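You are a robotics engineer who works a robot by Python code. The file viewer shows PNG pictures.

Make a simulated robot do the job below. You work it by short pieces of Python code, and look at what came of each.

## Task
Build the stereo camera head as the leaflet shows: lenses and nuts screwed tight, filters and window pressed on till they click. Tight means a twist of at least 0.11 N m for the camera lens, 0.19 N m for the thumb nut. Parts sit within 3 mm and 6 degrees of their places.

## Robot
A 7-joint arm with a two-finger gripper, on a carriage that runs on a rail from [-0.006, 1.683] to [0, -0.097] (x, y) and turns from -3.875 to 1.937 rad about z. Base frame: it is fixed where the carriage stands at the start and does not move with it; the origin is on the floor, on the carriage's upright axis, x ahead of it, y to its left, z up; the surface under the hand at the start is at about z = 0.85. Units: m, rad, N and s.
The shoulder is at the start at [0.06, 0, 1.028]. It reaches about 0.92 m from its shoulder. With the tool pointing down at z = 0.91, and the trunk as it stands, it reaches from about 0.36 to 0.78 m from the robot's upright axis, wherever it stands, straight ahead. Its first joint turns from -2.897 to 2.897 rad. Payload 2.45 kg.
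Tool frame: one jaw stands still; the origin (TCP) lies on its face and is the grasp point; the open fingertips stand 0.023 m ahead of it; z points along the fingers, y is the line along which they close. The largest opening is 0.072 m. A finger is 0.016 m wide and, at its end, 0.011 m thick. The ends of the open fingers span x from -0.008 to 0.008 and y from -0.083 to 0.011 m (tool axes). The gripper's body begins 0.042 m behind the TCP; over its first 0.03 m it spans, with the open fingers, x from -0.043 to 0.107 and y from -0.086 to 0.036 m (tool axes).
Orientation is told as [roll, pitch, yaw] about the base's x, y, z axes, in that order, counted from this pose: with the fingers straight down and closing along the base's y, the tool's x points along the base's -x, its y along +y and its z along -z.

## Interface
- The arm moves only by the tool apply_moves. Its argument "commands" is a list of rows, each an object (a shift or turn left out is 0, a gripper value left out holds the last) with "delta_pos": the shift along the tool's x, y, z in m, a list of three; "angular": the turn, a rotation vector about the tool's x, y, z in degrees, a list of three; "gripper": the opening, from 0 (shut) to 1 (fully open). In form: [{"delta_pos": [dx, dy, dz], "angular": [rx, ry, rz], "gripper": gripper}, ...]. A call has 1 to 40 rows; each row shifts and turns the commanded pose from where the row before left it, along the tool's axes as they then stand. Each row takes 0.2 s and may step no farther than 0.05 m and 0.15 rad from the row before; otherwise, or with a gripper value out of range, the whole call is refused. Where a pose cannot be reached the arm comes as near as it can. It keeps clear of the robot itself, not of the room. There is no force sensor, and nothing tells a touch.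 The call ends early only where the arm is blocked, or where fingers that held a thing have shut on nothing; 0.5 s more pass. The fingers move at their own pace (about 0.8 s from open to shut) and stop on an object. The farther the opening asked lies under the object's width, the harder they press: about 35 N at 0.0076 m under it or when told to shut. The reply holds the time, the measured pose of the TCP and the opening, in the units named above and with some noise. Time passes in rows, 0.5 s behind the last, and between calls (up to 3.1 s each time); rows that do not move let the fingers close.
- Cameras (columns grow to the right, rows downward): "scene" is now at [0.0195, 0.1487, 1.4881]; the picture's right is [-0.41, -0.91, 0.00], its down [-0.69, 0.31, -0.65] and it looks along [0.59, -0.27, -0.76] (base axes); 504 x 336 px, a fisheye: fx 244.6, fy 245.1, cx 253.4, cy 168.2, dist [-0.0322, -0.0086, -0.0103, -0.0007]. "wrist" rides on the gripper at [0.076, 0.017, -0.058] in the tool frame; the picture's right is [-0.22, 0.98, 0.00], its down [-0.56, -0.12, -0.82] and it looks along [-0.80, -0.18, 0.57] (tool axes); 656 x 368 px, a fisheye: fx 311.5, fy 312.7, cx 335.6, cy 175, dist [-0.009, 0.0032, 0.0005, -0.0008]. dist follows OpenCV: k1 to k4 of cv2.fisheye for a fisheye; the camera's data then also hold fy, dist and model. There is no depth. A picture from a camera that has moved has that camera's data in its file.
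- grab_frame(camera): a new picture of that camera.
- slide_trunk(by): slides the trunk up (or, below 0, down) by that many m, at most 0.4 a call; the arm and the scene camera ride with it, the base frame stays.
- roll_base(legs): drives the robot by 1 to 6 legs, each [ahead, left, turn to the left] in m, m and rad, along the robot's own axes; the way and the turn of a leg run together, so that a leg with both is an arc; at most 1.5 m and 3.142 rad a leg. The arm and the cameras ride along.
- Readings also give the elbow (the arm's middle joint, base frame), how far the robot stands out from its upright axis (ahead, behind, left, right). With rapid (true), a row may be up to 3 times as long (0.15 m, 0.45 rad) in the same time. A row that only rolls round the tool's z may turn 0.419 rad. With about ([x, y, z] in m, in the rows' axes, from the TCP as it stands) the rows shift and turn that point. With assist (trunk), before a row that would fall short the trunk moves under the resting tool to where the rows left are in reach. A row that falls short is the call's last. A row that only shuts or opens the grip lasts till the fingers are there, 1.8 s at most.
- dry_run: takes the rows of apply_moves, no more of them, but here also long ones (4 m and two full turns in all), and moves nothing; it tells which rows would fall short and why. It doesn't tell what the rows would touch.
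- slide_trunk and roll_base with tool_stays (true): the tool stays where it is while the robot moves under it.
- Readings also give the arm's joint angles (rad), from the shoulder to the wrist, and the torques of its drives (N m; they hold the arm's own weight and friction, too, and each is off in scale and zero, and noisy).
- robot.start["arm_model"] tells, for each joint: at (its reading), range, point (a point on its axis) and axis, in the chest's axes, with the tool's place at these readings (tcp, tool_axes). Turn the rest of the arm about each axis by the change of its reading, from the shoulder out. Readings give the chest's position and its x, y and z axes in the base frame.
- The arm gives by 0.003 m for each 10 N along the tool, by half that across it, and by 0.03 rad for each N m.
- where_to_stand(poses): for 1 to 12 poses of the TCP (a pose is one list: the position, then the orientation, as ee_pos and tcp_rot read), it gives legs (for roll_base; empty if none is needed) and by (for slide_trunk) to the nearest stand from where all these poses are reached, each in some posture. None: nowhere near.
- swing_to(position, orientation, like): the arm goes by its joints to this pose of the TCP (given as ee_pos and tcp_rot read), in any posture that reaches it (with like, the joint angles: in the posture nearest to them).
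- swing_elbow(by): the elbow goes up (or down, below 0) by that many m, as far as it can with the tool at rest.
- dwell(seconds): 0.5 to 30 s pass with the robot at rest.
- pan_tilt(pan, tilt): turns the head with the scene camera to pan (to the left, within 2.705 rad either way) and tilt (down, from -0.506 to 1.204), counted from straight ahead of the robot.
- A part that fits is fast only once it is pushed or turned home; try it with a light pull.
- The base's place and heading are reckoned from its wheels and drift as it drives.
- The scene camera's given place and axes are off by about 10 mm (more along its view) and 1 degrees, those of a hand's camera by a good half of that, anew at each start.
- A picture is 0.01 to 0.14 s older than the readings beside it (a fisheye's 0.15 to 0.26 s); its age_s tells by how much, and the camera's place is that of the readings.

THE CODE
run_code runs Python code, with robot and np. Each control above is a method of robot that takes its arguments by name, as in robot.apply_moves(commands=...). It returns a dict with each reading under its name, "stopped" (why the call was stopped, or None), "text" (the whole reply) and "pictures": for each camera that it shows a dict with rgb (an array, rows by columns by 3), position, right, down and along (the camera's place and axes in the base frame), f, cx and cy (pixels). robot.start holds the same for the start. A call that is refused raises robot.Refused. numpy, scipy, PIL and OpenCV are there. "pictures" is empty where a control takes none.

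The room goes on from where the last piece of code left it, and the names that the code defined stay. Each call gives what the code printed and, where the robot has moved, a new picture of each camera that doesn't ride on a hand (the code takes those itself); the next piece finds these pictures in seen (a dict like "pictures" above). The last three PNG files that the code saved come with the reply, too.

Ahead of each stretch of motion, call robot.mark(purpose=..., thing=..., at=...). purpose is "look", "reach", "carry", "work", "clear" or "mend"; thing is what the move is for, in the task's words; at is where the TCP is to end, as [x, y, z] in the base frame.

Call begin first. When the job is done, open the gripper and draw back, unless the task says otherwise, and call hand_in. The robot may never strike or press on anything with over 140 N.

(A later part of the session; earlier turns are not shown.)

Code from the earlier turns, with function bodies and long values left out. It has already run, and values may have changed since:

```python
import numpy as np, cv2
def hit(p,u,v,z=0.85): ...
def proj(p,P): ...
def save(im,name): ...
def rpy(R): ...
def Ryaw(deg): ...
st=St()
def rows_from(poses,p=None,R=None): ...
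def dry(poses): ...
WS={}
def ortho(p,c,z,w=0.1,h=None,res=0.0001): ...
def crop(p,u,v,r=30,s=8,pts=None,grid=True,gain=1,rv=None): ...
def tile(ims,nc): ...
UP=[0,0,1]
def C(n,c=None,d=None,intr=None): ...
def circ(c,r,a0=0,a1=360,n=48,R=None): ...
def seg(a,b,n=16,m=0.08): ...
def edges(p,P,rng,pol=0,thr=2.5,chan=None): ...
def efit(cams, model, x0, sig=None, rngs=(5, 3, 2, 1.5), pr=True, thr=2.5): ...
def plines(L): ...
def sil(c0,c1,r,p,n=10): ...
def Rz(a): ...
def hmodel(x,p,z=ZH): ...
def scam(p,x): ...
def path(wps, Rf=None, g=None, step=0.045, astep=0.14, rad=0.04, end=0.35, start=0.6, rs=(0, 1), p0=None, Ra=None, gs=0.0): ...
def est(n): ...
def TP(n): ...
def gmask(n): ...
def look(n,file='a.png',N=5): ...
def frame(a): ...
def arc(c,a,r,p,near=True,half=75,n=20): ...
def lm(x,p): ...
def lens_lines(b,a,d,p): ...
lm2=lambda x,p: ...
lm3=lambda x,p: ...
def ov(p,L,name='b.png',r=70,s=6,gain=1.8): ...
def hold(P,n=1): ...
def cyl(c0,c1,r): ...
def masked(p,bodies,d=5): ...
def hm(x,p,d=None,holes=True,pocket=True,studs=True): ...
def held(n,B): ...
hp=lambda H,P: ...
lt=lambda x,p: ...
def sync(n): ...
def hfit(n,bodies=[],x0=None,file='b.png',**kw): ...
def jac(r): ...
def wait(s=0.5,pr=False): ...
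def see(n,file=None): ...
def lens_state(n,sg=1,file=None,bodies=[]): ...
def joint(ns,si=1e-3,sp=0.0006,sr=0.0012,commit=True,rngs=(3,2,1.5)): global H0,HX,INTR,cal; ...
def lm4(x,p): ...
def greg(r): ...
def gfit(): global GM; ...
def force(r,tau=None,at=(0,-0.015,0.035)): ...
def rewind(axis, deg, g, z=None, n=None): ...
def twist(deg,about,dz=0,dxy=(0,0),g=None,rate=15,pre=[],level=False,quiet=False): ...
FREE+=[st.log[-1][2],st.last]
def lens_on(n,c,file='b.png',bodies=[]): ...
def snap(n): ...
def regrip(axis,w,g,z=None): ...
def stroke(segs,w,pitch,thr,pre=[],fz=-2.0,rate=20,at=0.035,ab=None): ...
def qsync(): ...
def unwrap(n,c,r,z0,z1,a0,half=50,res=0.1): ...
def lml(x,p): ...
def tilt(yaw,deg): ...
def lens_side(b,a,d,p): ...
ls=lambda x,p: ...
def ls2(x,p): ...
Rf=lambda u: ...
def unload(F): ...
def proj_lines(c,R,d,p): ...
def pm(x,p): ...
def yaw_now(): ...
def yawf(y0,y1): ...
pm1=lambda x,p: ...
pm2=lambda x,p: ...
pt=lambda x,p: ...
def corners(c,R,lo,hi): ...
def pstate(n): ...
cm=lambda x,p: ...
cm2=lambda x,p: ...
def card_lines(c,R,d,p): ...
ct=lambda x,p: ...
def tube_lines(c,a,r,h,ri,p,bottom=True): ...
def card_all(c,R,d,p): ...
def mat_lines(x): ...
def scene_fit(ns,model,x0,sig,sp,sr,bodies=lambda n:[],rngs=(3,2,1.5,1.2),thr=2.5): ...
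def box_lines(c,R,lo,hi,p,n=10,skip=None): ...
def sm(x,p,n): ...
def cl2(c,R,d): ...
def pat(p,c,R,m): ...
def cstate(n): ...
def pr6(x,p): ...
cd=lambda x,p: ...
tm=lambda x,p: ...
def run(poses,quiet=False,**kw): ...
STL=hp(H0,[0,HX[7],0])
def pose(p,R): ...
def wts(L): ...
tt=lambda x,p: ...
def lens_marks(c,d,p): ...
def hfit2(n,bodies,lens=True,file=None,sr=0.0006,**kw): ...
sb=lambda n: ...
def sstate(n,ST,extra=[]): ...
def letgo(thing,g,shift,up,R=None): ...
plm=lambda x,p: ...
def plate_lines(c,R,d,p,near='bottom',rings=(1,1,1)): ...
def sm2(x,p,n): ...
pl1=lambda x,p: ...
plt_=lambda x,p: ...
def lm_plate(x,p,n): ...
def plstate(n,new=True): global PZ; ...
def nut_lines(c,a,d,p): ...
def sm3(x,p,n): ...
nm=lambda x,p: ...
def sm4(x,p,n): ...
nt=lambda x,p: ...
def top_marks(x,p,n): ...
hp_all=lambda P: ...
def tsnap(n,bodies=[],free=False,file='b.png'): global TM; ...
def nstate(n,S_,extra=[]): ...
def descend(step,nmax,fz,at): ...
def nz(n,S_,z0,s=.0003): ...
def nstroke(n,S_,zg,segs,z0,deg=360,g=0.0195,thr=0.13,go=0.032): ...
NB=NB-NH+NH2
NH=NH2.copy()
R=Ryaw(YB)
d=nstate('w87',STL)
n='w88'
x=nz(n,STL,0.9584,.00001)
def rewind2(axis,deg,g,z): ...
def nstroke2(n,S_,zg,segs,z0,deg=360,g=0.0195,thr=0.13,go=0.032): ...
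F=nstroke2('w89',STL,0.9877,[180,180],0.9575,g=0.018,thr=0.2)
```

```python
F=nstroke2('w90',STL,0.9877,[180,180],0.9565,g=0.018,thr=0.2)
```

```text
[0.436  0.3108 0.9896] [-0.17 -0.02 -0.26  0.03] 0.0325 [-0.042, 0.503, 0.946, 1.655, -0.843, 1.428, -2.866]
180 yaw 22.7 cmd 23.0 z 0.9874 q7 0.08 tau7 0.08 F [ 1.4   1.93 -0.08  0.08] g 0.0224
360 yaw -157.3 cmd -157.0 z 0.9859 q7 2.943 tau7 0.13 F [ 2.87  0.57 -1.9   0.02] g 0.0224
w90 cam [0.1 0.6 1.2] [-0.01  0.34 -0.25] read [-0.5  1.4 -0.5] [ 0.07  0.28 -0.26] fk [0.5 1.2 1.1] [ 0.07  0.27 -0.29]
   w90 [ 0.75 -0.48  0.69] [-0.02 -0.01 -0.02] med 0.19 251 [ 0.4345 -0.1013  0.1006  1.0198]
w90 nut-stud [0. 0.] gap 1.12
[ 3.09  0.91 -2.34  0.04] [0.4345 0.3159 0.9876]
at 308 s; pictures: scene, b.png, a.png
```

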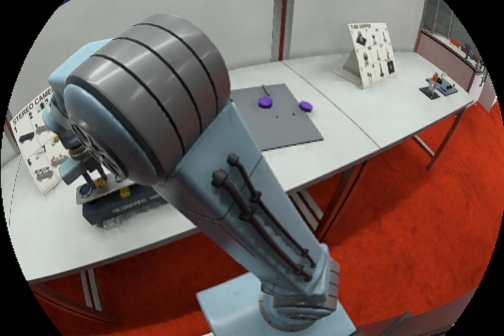

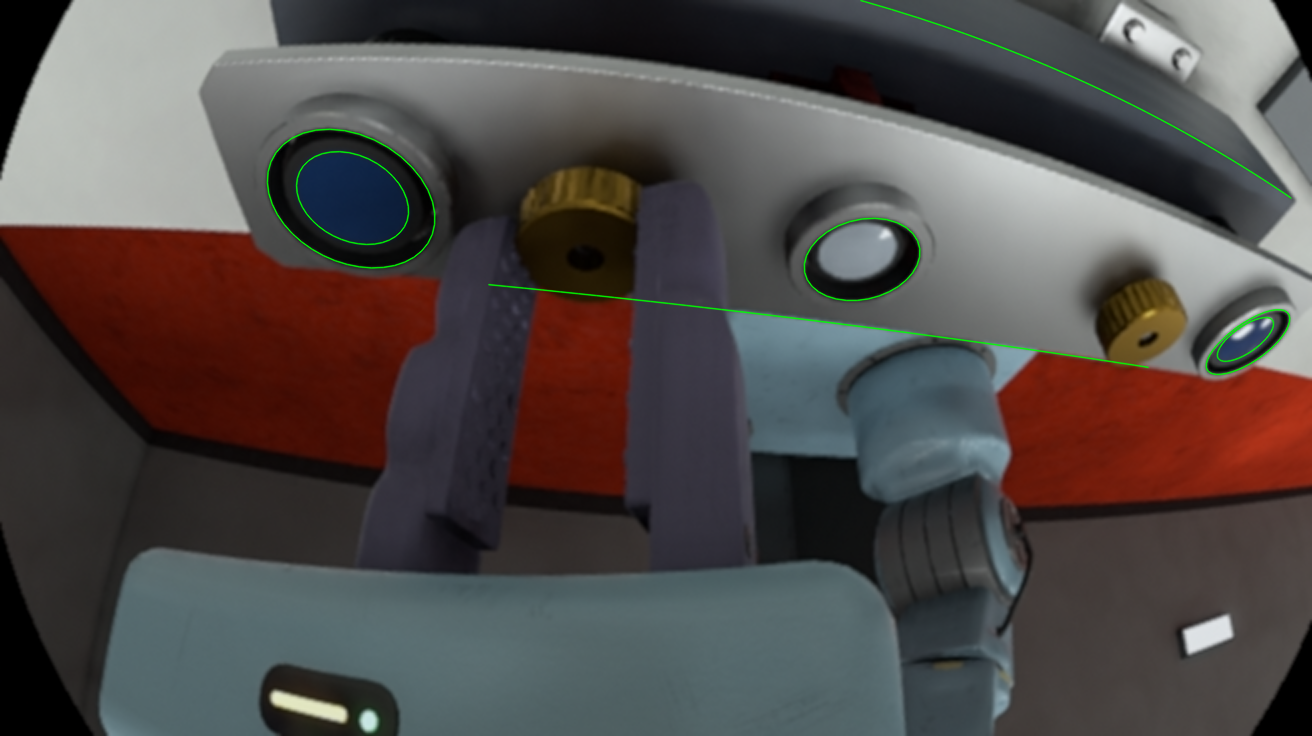

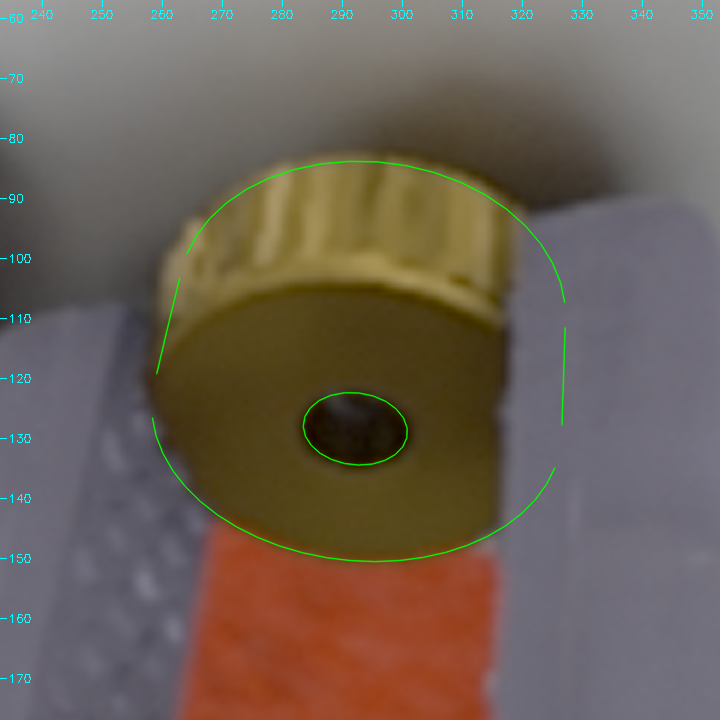

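```python
F=nstroke2('w91',STL,0.9872,[180,180],0.9555,g=0.019,thr=0.2)
```

```text
[0.436  0.3108 0.99  ] [-0.15 -0.34  0.06  0.04] 0.0328 [-0.052, 0.499, 0.934, 1.648, -0.846, 1.44, -2.875]
180 yaw 22.7 cmd 23.2 z 0.9878 q7 0.082 tau7 0.01 F [ 2.19  3.17 -1.38  0.  ] g 0.0225
360 yaw -157.4 cmd -156.8 z 0.9861 q7 2.93 tau7 0.12 F [-1.69  1.51 -3.99  0.07] g 0.0225
w91 cam [ 1.1 -0.   1.3] [ 0.19  0.11 -0.59] read [ 0.2  0.7 -0.1] [ 0.23  0.04 -0.62] fk [ 0.2  0.7 -0.8] [ 0.06  0.12 -0.65]
   w91 [ 0.03  0.21 -0.37] [ 0.01 -0.02 -0.05] med 0.19 253 [ 0.4725 -0.0999  0.1154  1.0176]
w91 nut-stud [0. 0.] gap -0.11
[-1.88  1.06 -4.14  0.03] [0.4346 0.3159 0.9866]
at 317 s; pictures: scene, b.png, a.png
```

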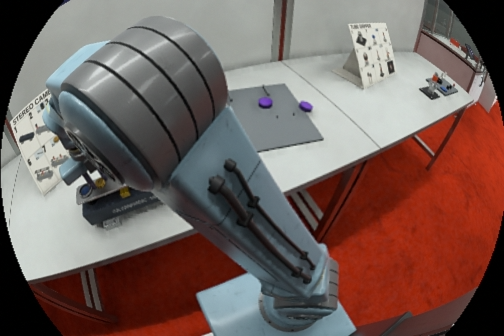

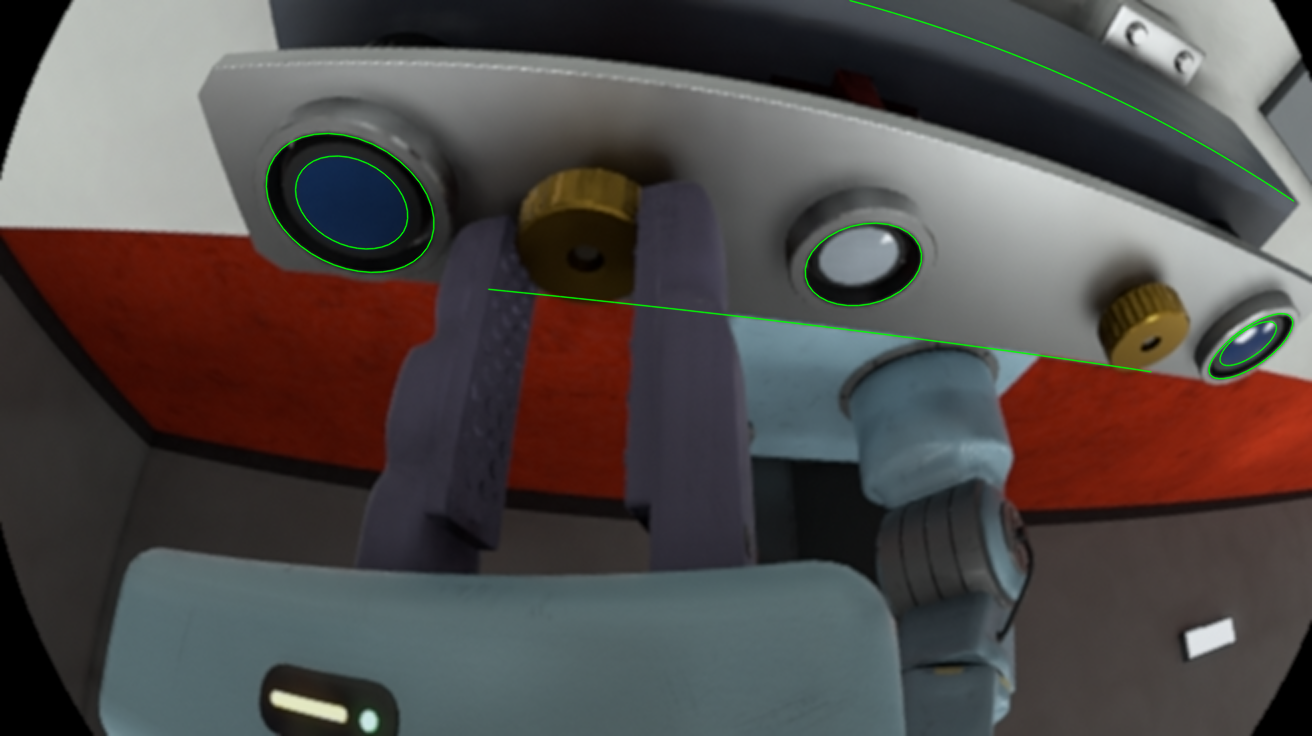

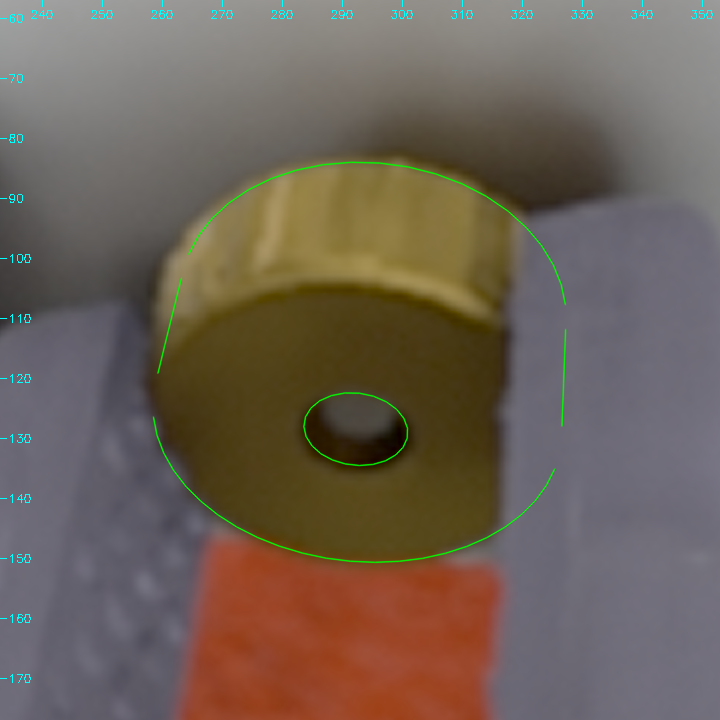

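```python
ab=np.array([0,-0.011,0.03]); c0=st.p+st.R@ab; y0=yaw_now()
r=dry([(c0-Ryaw(y0-k)@ab,Ryaw(y0-k),None) for k in (6,12,18,24)])
if 'every row' in r['text']:
    F=stroke([6,6,6,6],0.022,0.001,0.33,pre=rows_from([(st.p,st.R,0.0)]),fz=-1.5,rate=7,at=0.03)
    wait(); print(force(st.last,st.tau,at=NH),st.last['joint torques'][6],st.last['grip_width'])
```

```text
every row is in reach
6 yaw -163.5 cmd -163.4 z 0.9862 q7 3.011 tau7 0.08 F [-3.22 -0.11 -4.4   0.05] g 0.0221
12 yaw -169.0 cmd -169.4 z 0.9855 q7 3.019 tau7 0.2 F [-2.59  1.11 -1.9   0.17] g 0.0221
18 yaw -175.2 cmd -175.4 z 0.9869 q7 3.014 tau7 0.22 F [-0.4   1.59 -0.2   0.17] g 0.0221
24 yaw 179.3 cmd 178.6 z 0.9868 q7 3.012 tau7 0.36 F [-2.16  0.92  0.44  0.31] g 0.0225
[-2.42  1.11 -0.83  0.29] 0.3 0.0224
at 321 s; pictures: scene
```

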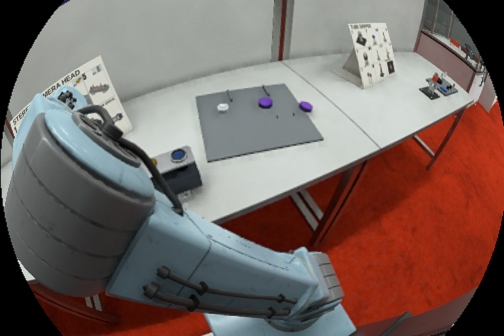

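```python
print(st.last['joint angles'],st.last['elbow'])
c0=st.p+st.R@ab; y0=yaw_now()
r=dry([(c0-Ryaw(y0-k)@ab,Ryaw(y0-k),None) for k in (4,)])
if 'every row' in r['text']:
    F=stroke([4],0.022,0.0,0.33,fz=-1.0,rate=7,at=0.03)
    wait(); print(force(st.last,st.tau,at=NH),st.last['joint torques'][6],st.last['grip_width']); print(st.last['joint angles'],st.last['elbow'])
```

```text
[-1.398, 0.527, -1.014, 1.669, 0.061, 1.436, 3.018] [0.131, 0.2131, 1.2482]
every row is in reach
4 yaw 175.5 cmd 174.6 z 0.9861 q7 3.002 tau7 0.31 F [-1.17  0.65 -0.54  0.27] g 0.0224
[-1.57 -0.14  0.31  0.25] 0.26 0.0224
[-1.445, 0.571, -1.115, 1.669, 0.115, 1.484, 3.004] [0.1245, 0.2271, 1.2405]
at 322 s; pictures: scene
```

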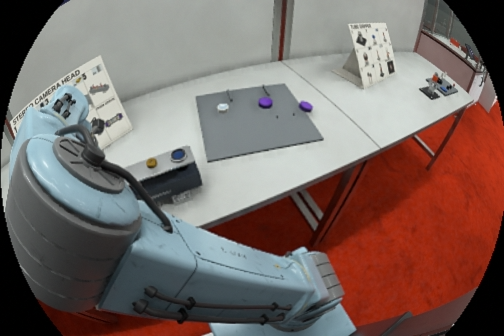

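```python
p=look('w92'); n='w92'; tsnap(n,[held(n,NB)]); x=nz(n,STL,0.9553,.00001)
ims=[];S=[]
for m in ('w90','w91','w92'):
    yw=np.degrees(rpy(TP(m)[1])[2]); z=0.9565 if m=='w90' else 0.9553
    u=unwrap(m,np.r_[STL[:2],z],0.012,0.005,0.0125,yw+180-20,half=50,res=0.1); u=u/u.max()*255; ims.append(u)
save(np.vstack(ims),'a.png')
save(tile([crop(WS[m],292,115,r=45,s=6,gain=1.8) for m in ('w91','w92')],2),'c.png')
```

```text
w92 cam [-1.  -0.2 -0.9] [0.3  0.2  0.86] read [-1.1  0.5 -0.8] [0.15 0.2  0.87] fk [-1.4  0.  -1.1] [0.13 0.27 0.79]
   w92 [ 0.24 -0.19  0.37] [-0.01  0.04  0.01] med 0.11 136 [ 0.4831 -0.0863  0.1272  1.4253]
w92 nut-stud [-0. -0.] gap -0.25
at 322 s; pictures: b.png, a.png, c.png
```

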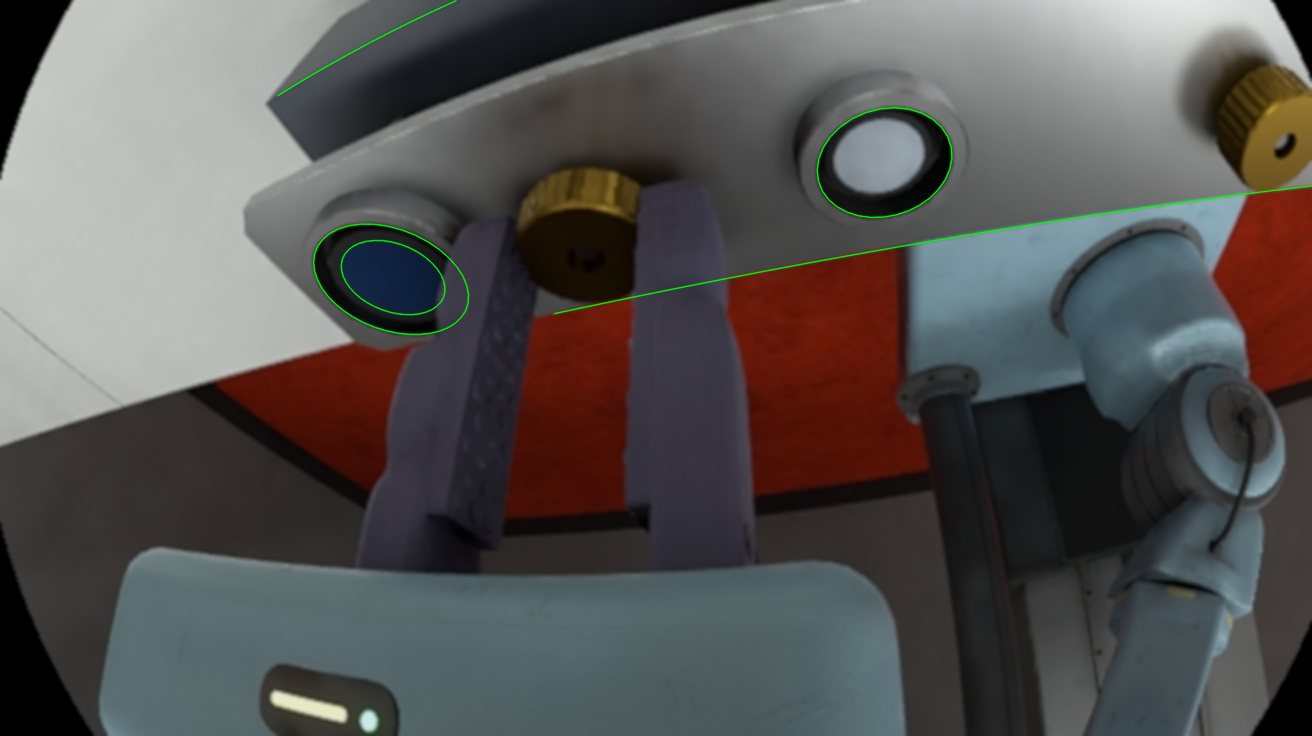

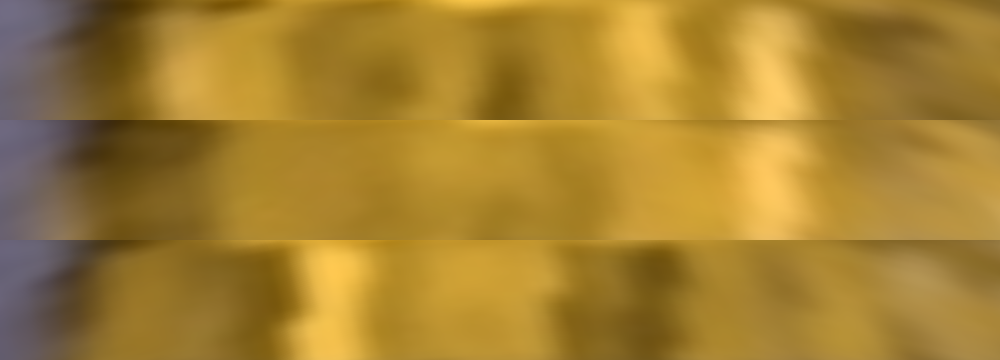

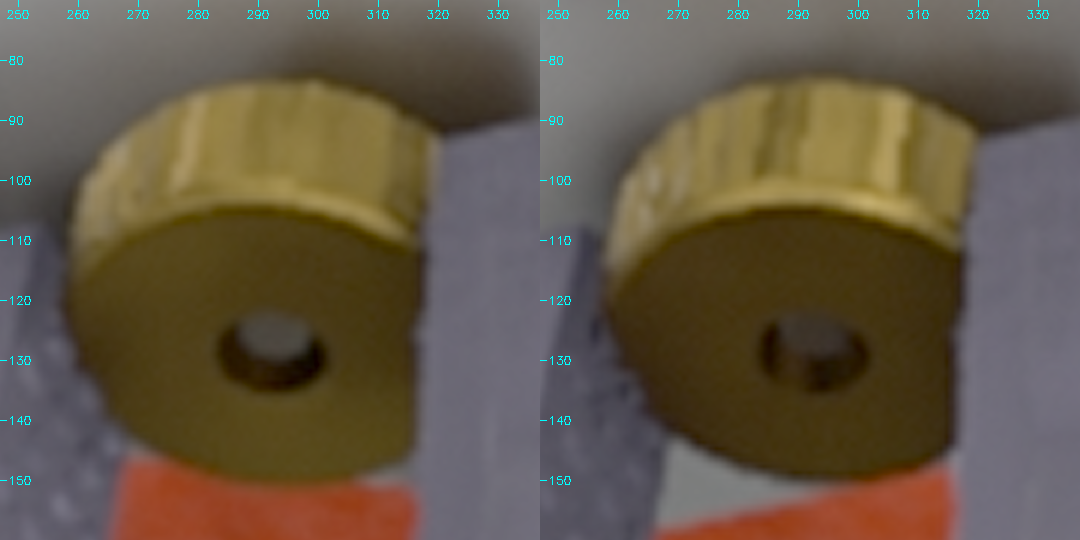

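```python
c0=st.p+st.R@ab; y0=np.degrees(rpy(st.R)[2])
r=dry([(c0-Ryaw(y0-k)@ab,Ryaw(y0-k),None) for k in (7,13)])
if 'every row' in r['text']:
    F=stroke([7,6],0.022,0.0,0.36,fz=-1.0,rate=7,at=0.03)
    wait(); print(force(st.last,st.tau,at=NH),st.last['joint torques'][6],st.last['grip_width']); print(st.last['joint angles'],st.last['elbow'])
```

```text
every row is in reach
7 yaw 168.7 cmd 167.6 z 0.9861 q7 3.005 tau7 0.46 F [-1.68  0.89 -3.31  0.44] g 0.0224
[-1.47  1.16 -3.44  0.42] 0.43 0.0224
[-1.506, 0.648, -1.26, 1.674, 0.19, 1.552, 3.009] [0.1144, 0.2518, 1.2225]
at 323 s; pictures: scene
```

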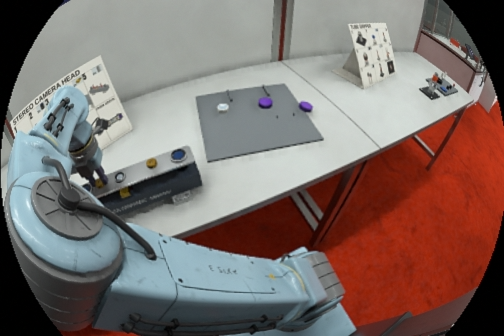

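```python
W0=np.array([0.6741,-0.0713,0.8581]); F1=np.array([0.645,-0.216,0.8581]); F2=np.array([0.57,-0.33,0.856])
for nm_,X in (('W',W0),('F1',F1),('F2',F2)):
    L=[]
    for n in WS:
        p=C(n); uv=proj(p,X+[0,0,.007]); d=np.linalg.norm(X-p['position'])
        if 15<uv[0]<641 and 15<uv[1]<340 and d<0.42: L.append((round(d,3),n))
    L.sort(); print(nm_,L)
    ims=[]
    for d,n in L[:12]:
        p=C(n); uv=proj(p,X+[0,0,.007]); im=crop(p,*uv,r=40,s=4,gain=1.3,grid=False); cv2.putText(im,n,(5,20),0,0.6,(0,255,0),1); ims.append(im)
    save(tile(ims,4),nm_+'.png')
```

```text
W [(np.float64(0.165), 'w58'), (np.float64(0.181), 'w41'), (np.float64(0.188), 'w57'), (np.float64(0.19), 'w63'), (np.float64(0.203), 'w40'), (np.float64(0.214), 'w64'), (np.float64(0.22), 'w62'), (np.float64(0.352), 'w83'), (np.float64(0.354), 'w84'), (np.float64(0.363), 'w82'), (np.float64(0.367), 'w72'), (np.float64(0.369), 'w71'), (np.float64(0.379), 'w70'), (np.float64(0.392), 'w2'), (np.float64(0.41), 'w52'), (np.float64(0.413), 'w51'), (np.float64(0.42), 'w1')]
F1 [(np.float64(0.285), 'w83'), (np.float64(0.285), 'w84'), (np.float64(0.299), 'w82'), (np.float64(0.374), 'w8'), (np.float64(0.375), 'w9'), (np.float64(0.379), 'w5'), (np.float64(0.379), 'w5b'), (np.float64(0.388), 'w6'), (np.float64(0.388), 'w7'), (np.float64(0.405), 'w1'), (np.float64(0.409), 'w4')]
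F2 [(np.float64(0.233), 'w84'), (np.float64(0.236), 'w83'), (np.float64(0.252), 'w82'), (np.float64(0.266), 'w9'), (np.float64(0.267), 'w8'), (np.float64(0.288), 'w6'), (np.float64(0.288), 'w7'), (np.float64(0.299), 'w5'), (np.float64(0.299), 'w5b'), (np.float64(0.327), 'w4'), (np.float64(0.403), 'w1')]
at 323 s; pictures: W.png, F1.png, F2.png
```

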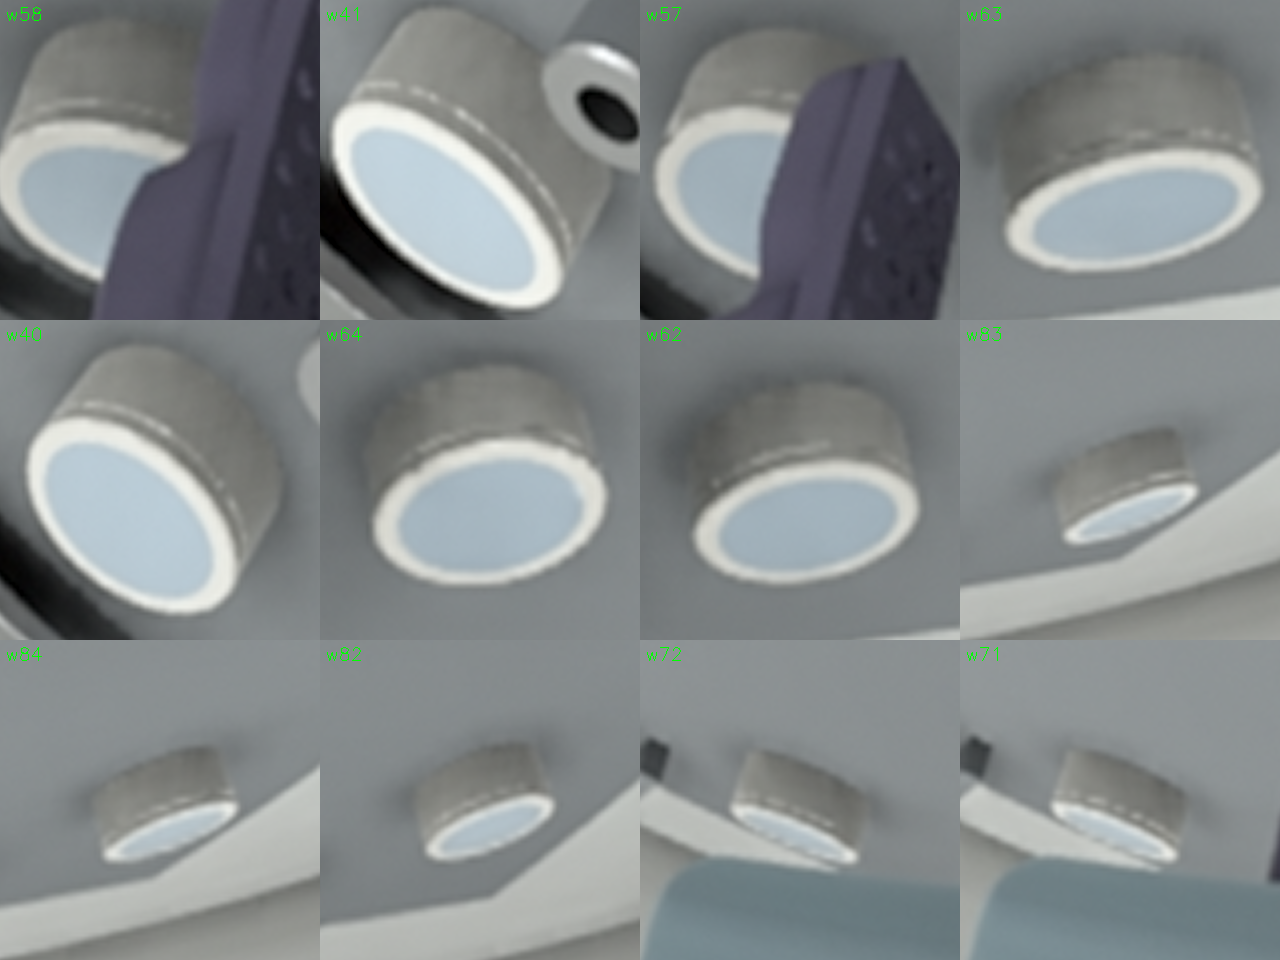

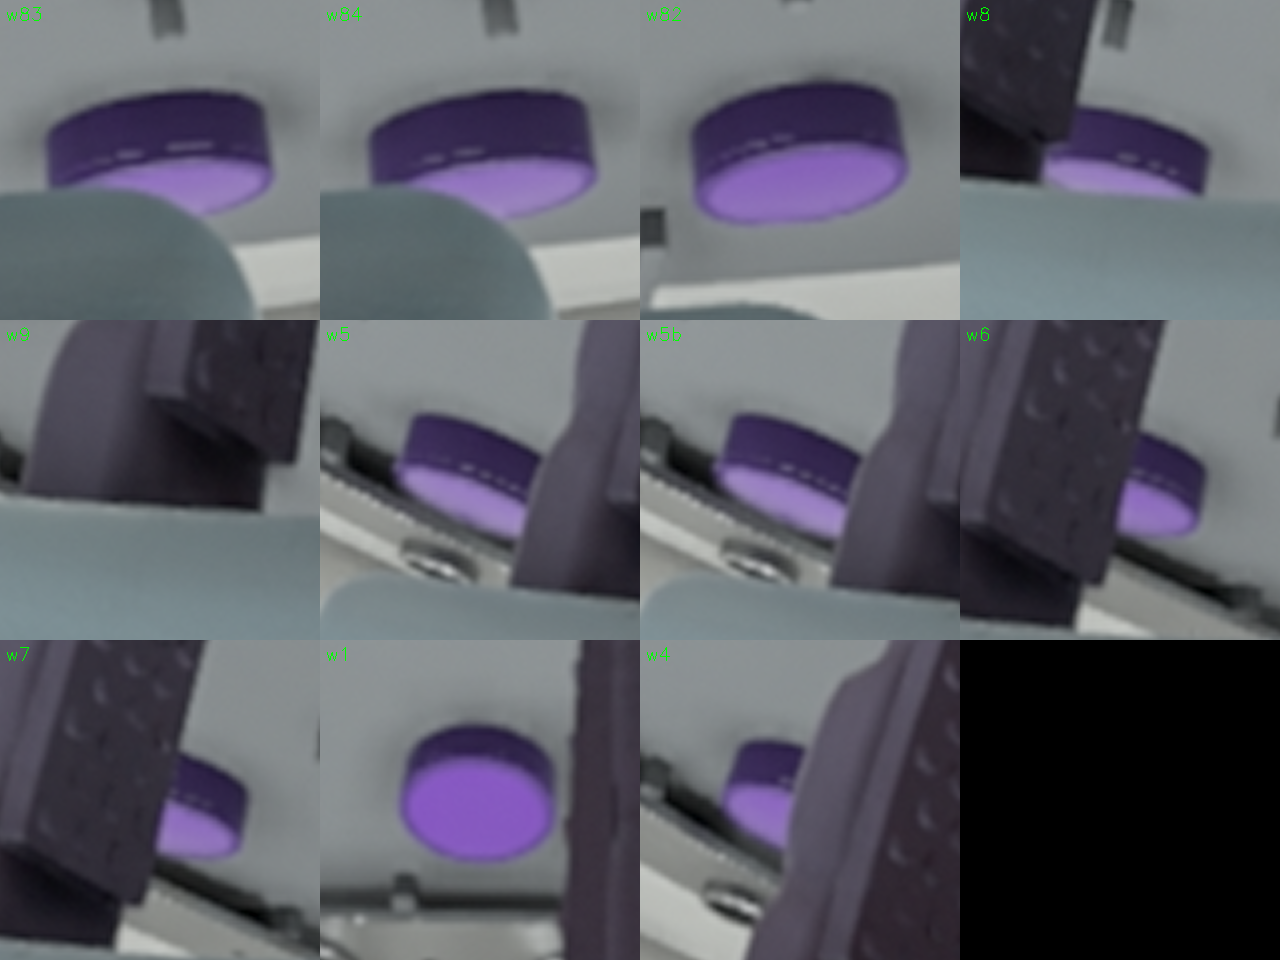

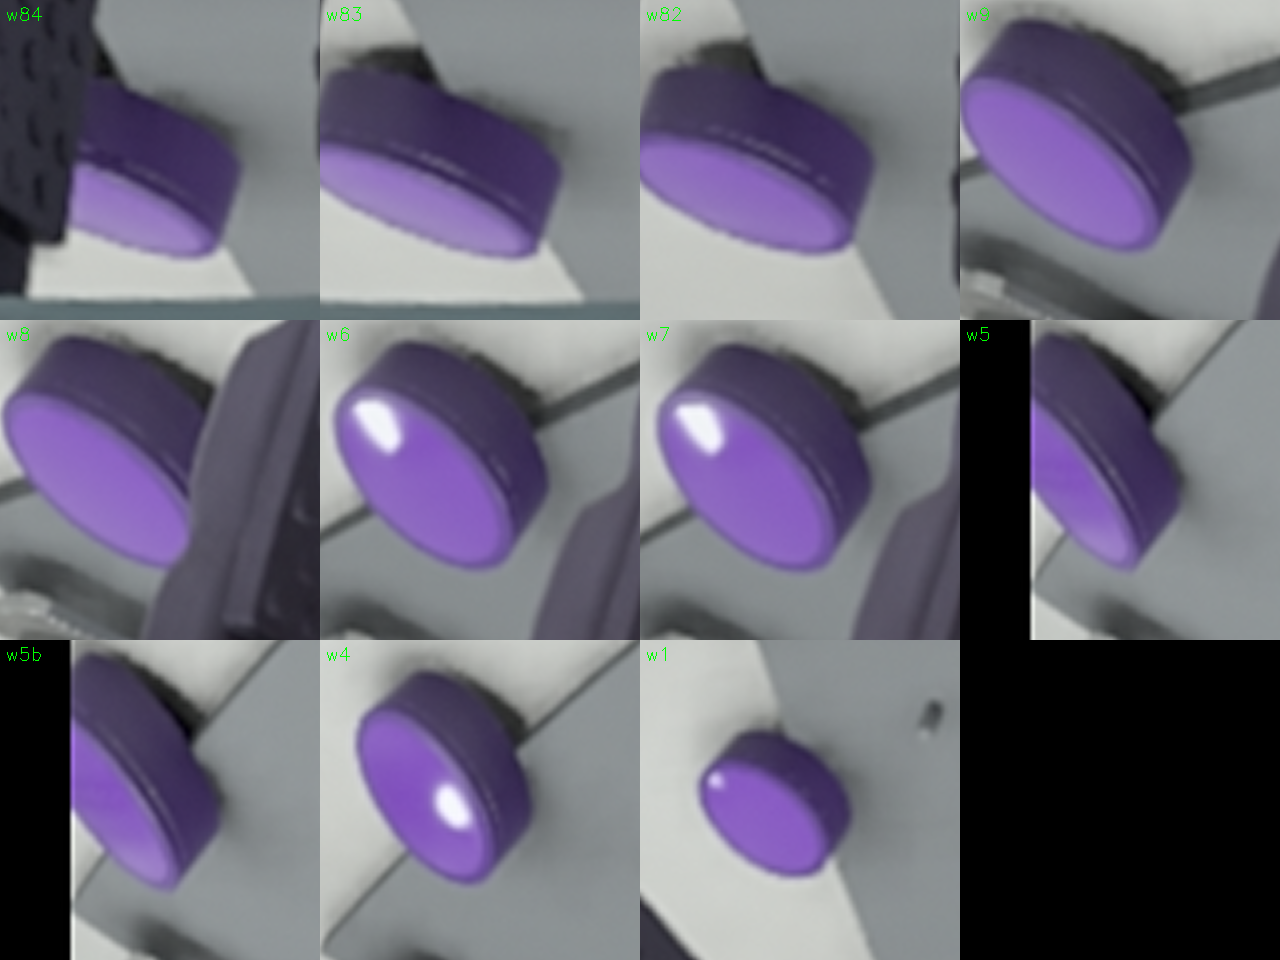

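```python
def win_lines(c,a,d,p):
    r,h,rg,hg=d; c=np.array(c,float); a=np.array(a,float); a/=np.linalg.norm(a); Fm=frame(a)
    return sil(c,c+a*h,r,p,10)+[circ(c+a*h,r,n=36,R=Fm),(circ(c+a*(h+hg),rg,n=36,R=Fm),dict(chan=[-1,0,1])),arc(c,a,r,p,n=16)]
cams=[C(n) for n in ('w41','w63','w40','w64','w62','w82')]
wm=lambda x,p:win_lines(x[:3],UP,x[3:7],p)
xw=efit(cams,wm,np.r_[W0,.0185,.0165,.015,0.0],sig=[.003,.003,.001,.002,.002,.002,.001],rngs=(5,3,2,1.5))
save(tile([ov(p,wm(xw,p),None,r=42,s=5,gain=1.2) for p in cams],3),'a.png')
def fil_lines(c,a,d,p):
    r,h,rg,hg=d; c=np.array(c,float); a=np.array(a,float); a/=np.linalg.norm(a); Fm=frame(a)
    return sil(c,c+a*h,r,p,10)+[circ(c+a*h,r,n=40,R=Fm),arc(c,a,r,p,n=20)]
cams=[C(n) for n in ('w82','w1','w66')]
fm=lambda x,p:fil_lines(x[:3],[x[5],x[6],1],[x[3],x[4],0,0],p)
xf=efit(cams,fm,np.r_[F1,.0245,.0165,0,0],sig=[.004,.004,.001,.002,.002,1e-4,1e-4],rngs=(5,3,2,1.5))
ims=[ov(p,fm(xf,p),None,r=42,s=5,gain=1.2) for p in cams]
cams=[C(n) for n in ('w82','w83','w1','w9','w7','w4')]
xg=efit(cams,fm,np.r_[0.57,-0.328,0.857,xf[3],xf[4],0,-0.28],sig=[.006,.006,.004,.001,.001,.2,.2],rngs=(7,5,3,2,1.5))
ims+=[ov(p,fm(xg,p),None,r=42,s=5,gain=1.2) for p in cams]
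save(tile(ims,3),'b.png')
```

```text
fit [ 0.6735 -0.072   0.8594  0.019   0.0149  0.0152  0.0004] sd*1e3 [0.03 0.02 0.05 0.02 0.06 0.02 0.03] n 604 rms 0.39
fit [ 0.6405 -0.2168  0.8583  0.0245  0.0151 -0.     -0.    ] sd*1e3 [0.11 0.05 0.1  0.05 0.11 0.1  0.1 ] n 246 rms 0.39
fit [ 0.57   -0.3388  0.8568  0.0245  0.0155 -0.0619 -0.2471] sd*1e3 [0.08 0.04 0.06 0.03 0.06 1.81 1.99] n 445 rms 0.38
at 323 s; pictures: a.png, b.png
```

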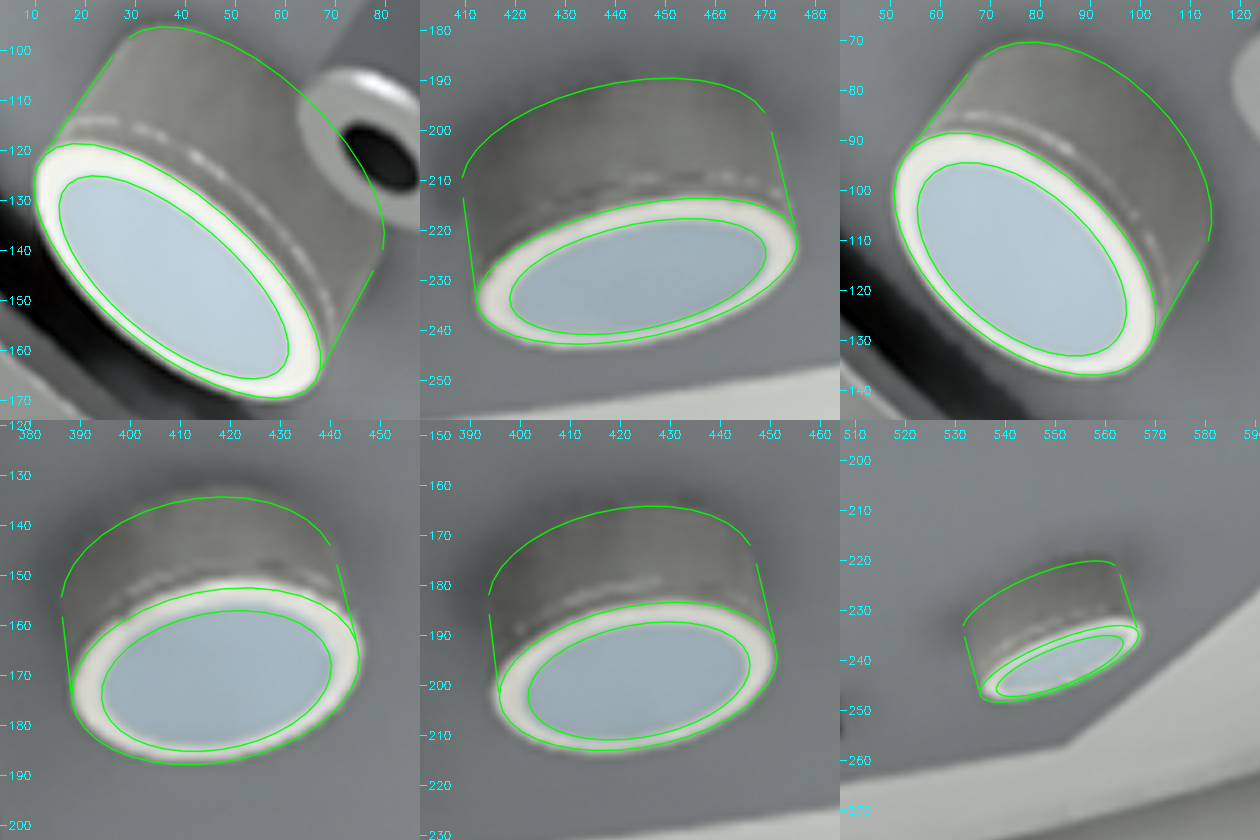

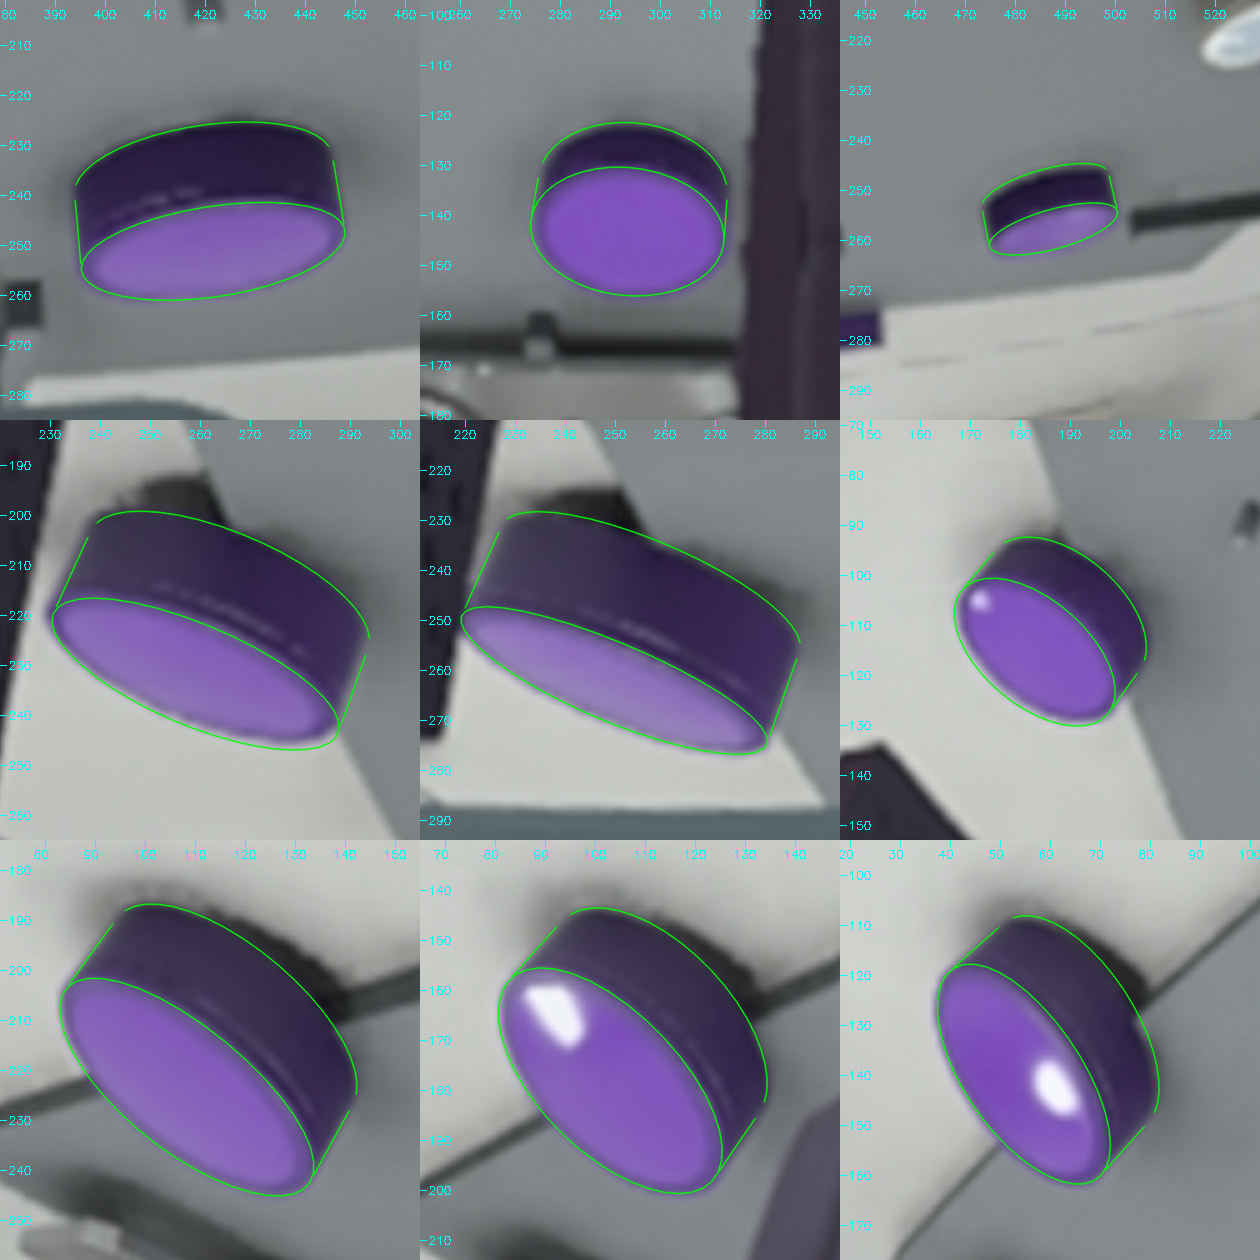

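```python
W0=np.r_[xw[:2],0.8581]; F1=np.r_[xf[:2],0.8581]; F2=xg[:3].copy(); A2=np.r_[xg[5:7],1]; A2/=np.linalg.norm(A2)
ims=[ortho(C(n),[0.65,-0.2],0.8581,w=0.36,h=0.30,res=0.0006) for n in ('w82','w66','w1','w62')]
save(tile(ims,2),'a.png')
for n,pts in (('w82',[(505,249),(384,258),(418,192)]),('w66',[(539,220),(503,254),(444,258),(436,268)])):
    print(n,[hit(C(n),u,v,0.8581)[:2].round(3) for u,v in pts])
```

```text
w82 [array([ 0.719, -0.112]), array([ 0.688, -0.255]), array([ 0.559, -0.218])]
w66 [array([ 0.715, -0.122]), array([ 0.686, -0.257]), array([ 0.561, -0.224]), array([ 0.55 , -0.277])]
at 323 s; pictures: a.png
```

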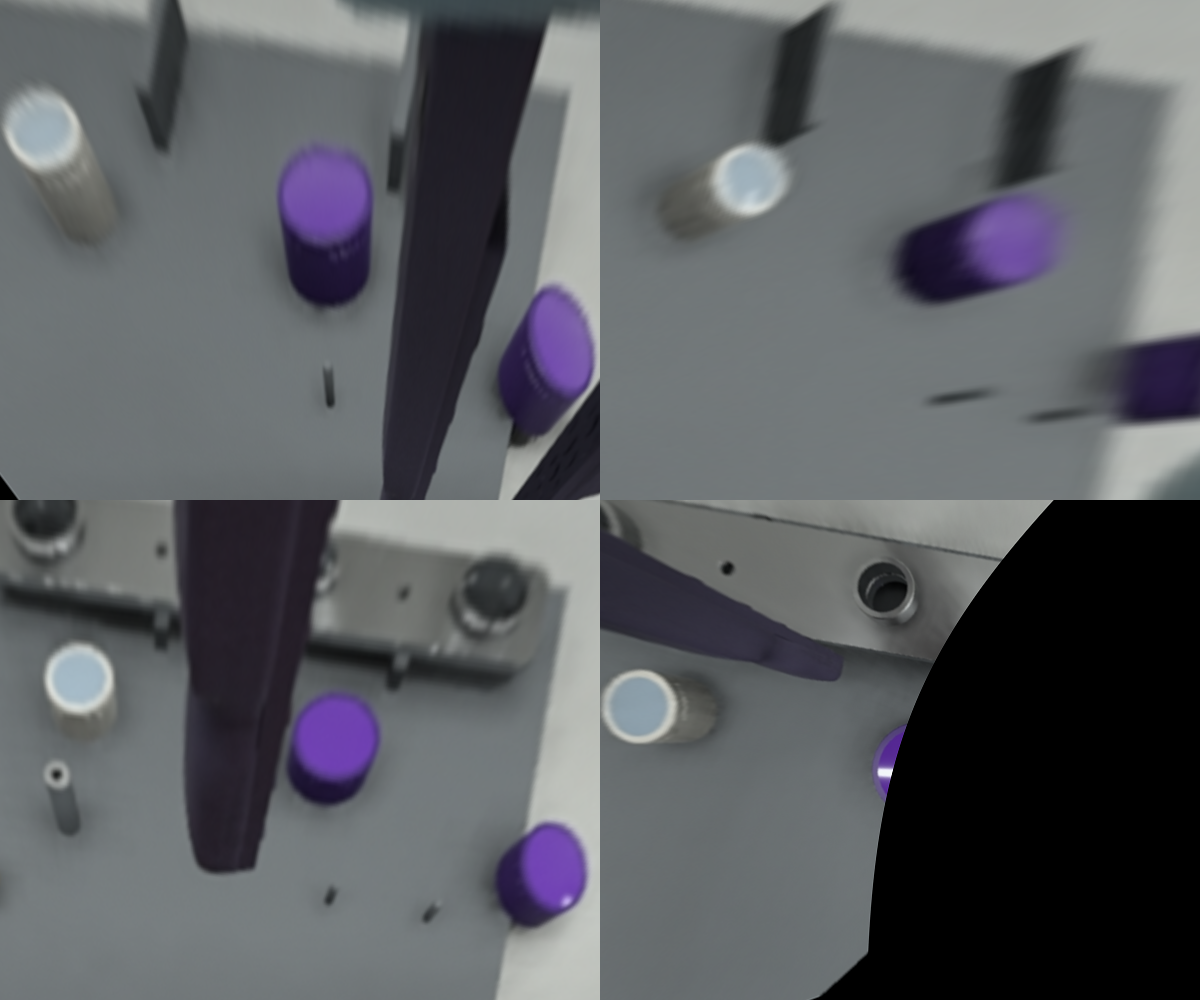

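```python
sync('w92') if False else qsync()
R=st.R; a=st.p.copy(); s=R@[0,1,0]
robot.mark(purpose='clear',thing='thumb nut',at=[float(v) for v in a+0.002*s+[0,0,0.028]])
y0=yaw_now(); print(y0)
run([(a+[0,0,0.0012],R,None),(a+[0,0,0.0012],R,0.0265),(a+0.002*s+[0,0,0.005],R,None),(a+0.002*s+[0,0,0.014],R,None),(a+0.002*s+[0,0,0.028],R,None)])
YW=-20; R=Ryaw(YW); WD=[0.019,0.0155,0.0152,0.0004]
tg=W0+[0,0,0.026]-R@[0,-0.0185,0]; t=tg+R@[0,0.006,0]+[0,0,0.028]
robot.mark(purpose='reach',thing='window',at=[float(v) for v in tg])
y0=yaw_now(); print(y0)
P=path([[0.50,0.25,1.04],t+[-0.015,0.03,0.07],t],yawf(y0,YW),g=0.05,rad=0.06,astep=0.26,rs=(0,0.92))
r=dry(P); print(len(P))
```

```text
168.49992304530926
t 325.2 pos [0.4284 0.3143 1.0123] rot [ -0.2  -0.3 167.9] g 0.0267 err mm [ 1.1  2.8 -2.1] deg [-0.09  0.18 -0.62] stop None
   q [-1.545, 0.716, -1.419, 1.621, 0.192, 1.726, 2.878] tau [0.56, -16.89, -6.66, -6.93, 0.07, 0.09, 0.1] chest [0.001, -0.0002, 0.9074]
168.49992304530926
would fall short: row 7, 8, 9, 10, 11, 12, 13, 14, 15 (row 7: joint 6, 7 at its end (1 is at the shoulder); short by 0.012 m and 0.087 rad; another posture of the arm reaches the last pose; with assist the robot looks for a place from which the rows are in reach)
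15
at 325 s; pictures: scene
```

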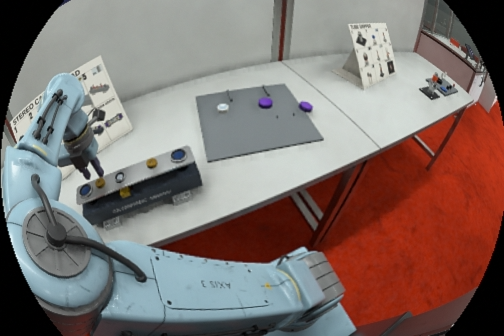

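```python
qsync(); y0=np.degrees(rpy(st.R)[2])-360
P=path([[0.50,0.25,1.04],t+[-0.015,0.03,0.07],t],yawf(y0,YW),g=0.05,rad=0.06,astep=0.26,rs=(0,0.92))
r=dry(P); print(len(P))
if 'every row' in r['text']:
    run(P,rapid=True); p=see('w93','b.png'); FREE.append(st.last)
    wm=lambda x,p:win_lines(x[:3],UP,WD,p)
    x=efit([p],wm,W0,sig=[.004,.004,.003],rngs=(9,6,3,2,1.5)); tp,tR=TP('w93'); print(tp,(x-tp)@tR); ov(p,wm(x,p),'a.png',r=70,s=5,gain=1.2)
```

```text
every row is in reach
14
t 328.5 pos [ 0.6811 -0.0502  0.9136] rot [ -0.1   0.1 -20.2] g 0.0505 err mm [-0.8 -1.3  1.5] deg [-0.09  0.09 -0.23] stop None
   q [-0.096, 0.777, -0.344, 1.189, -0.164, 1.443, -0.304] tau [-0.11, -25.03, -2.94, -7.84, -0.07, -0.13, 0.09] chest [0.0009, -0.0002, 0.9071]
w93 cam [-1.4 -1.6  1.6] [-0.3   0.08 -0.21] read [-0.9 -0.9  1.8] [-0.25 -0.03 -0.28] fk [-1.4 -1.9  1.3] [-0.27  0.   -0.32]
fit [ 0.6738 -0.0715  0.8586] sd*1e3 [0.05 0.07 0.1 ] n 101 rms 0.27
[ 0.6807 -0.0502  0.9138] [-0.0008 -0.022   0.0553]
at 329 s; pictures: scene, b.png, a.png
```

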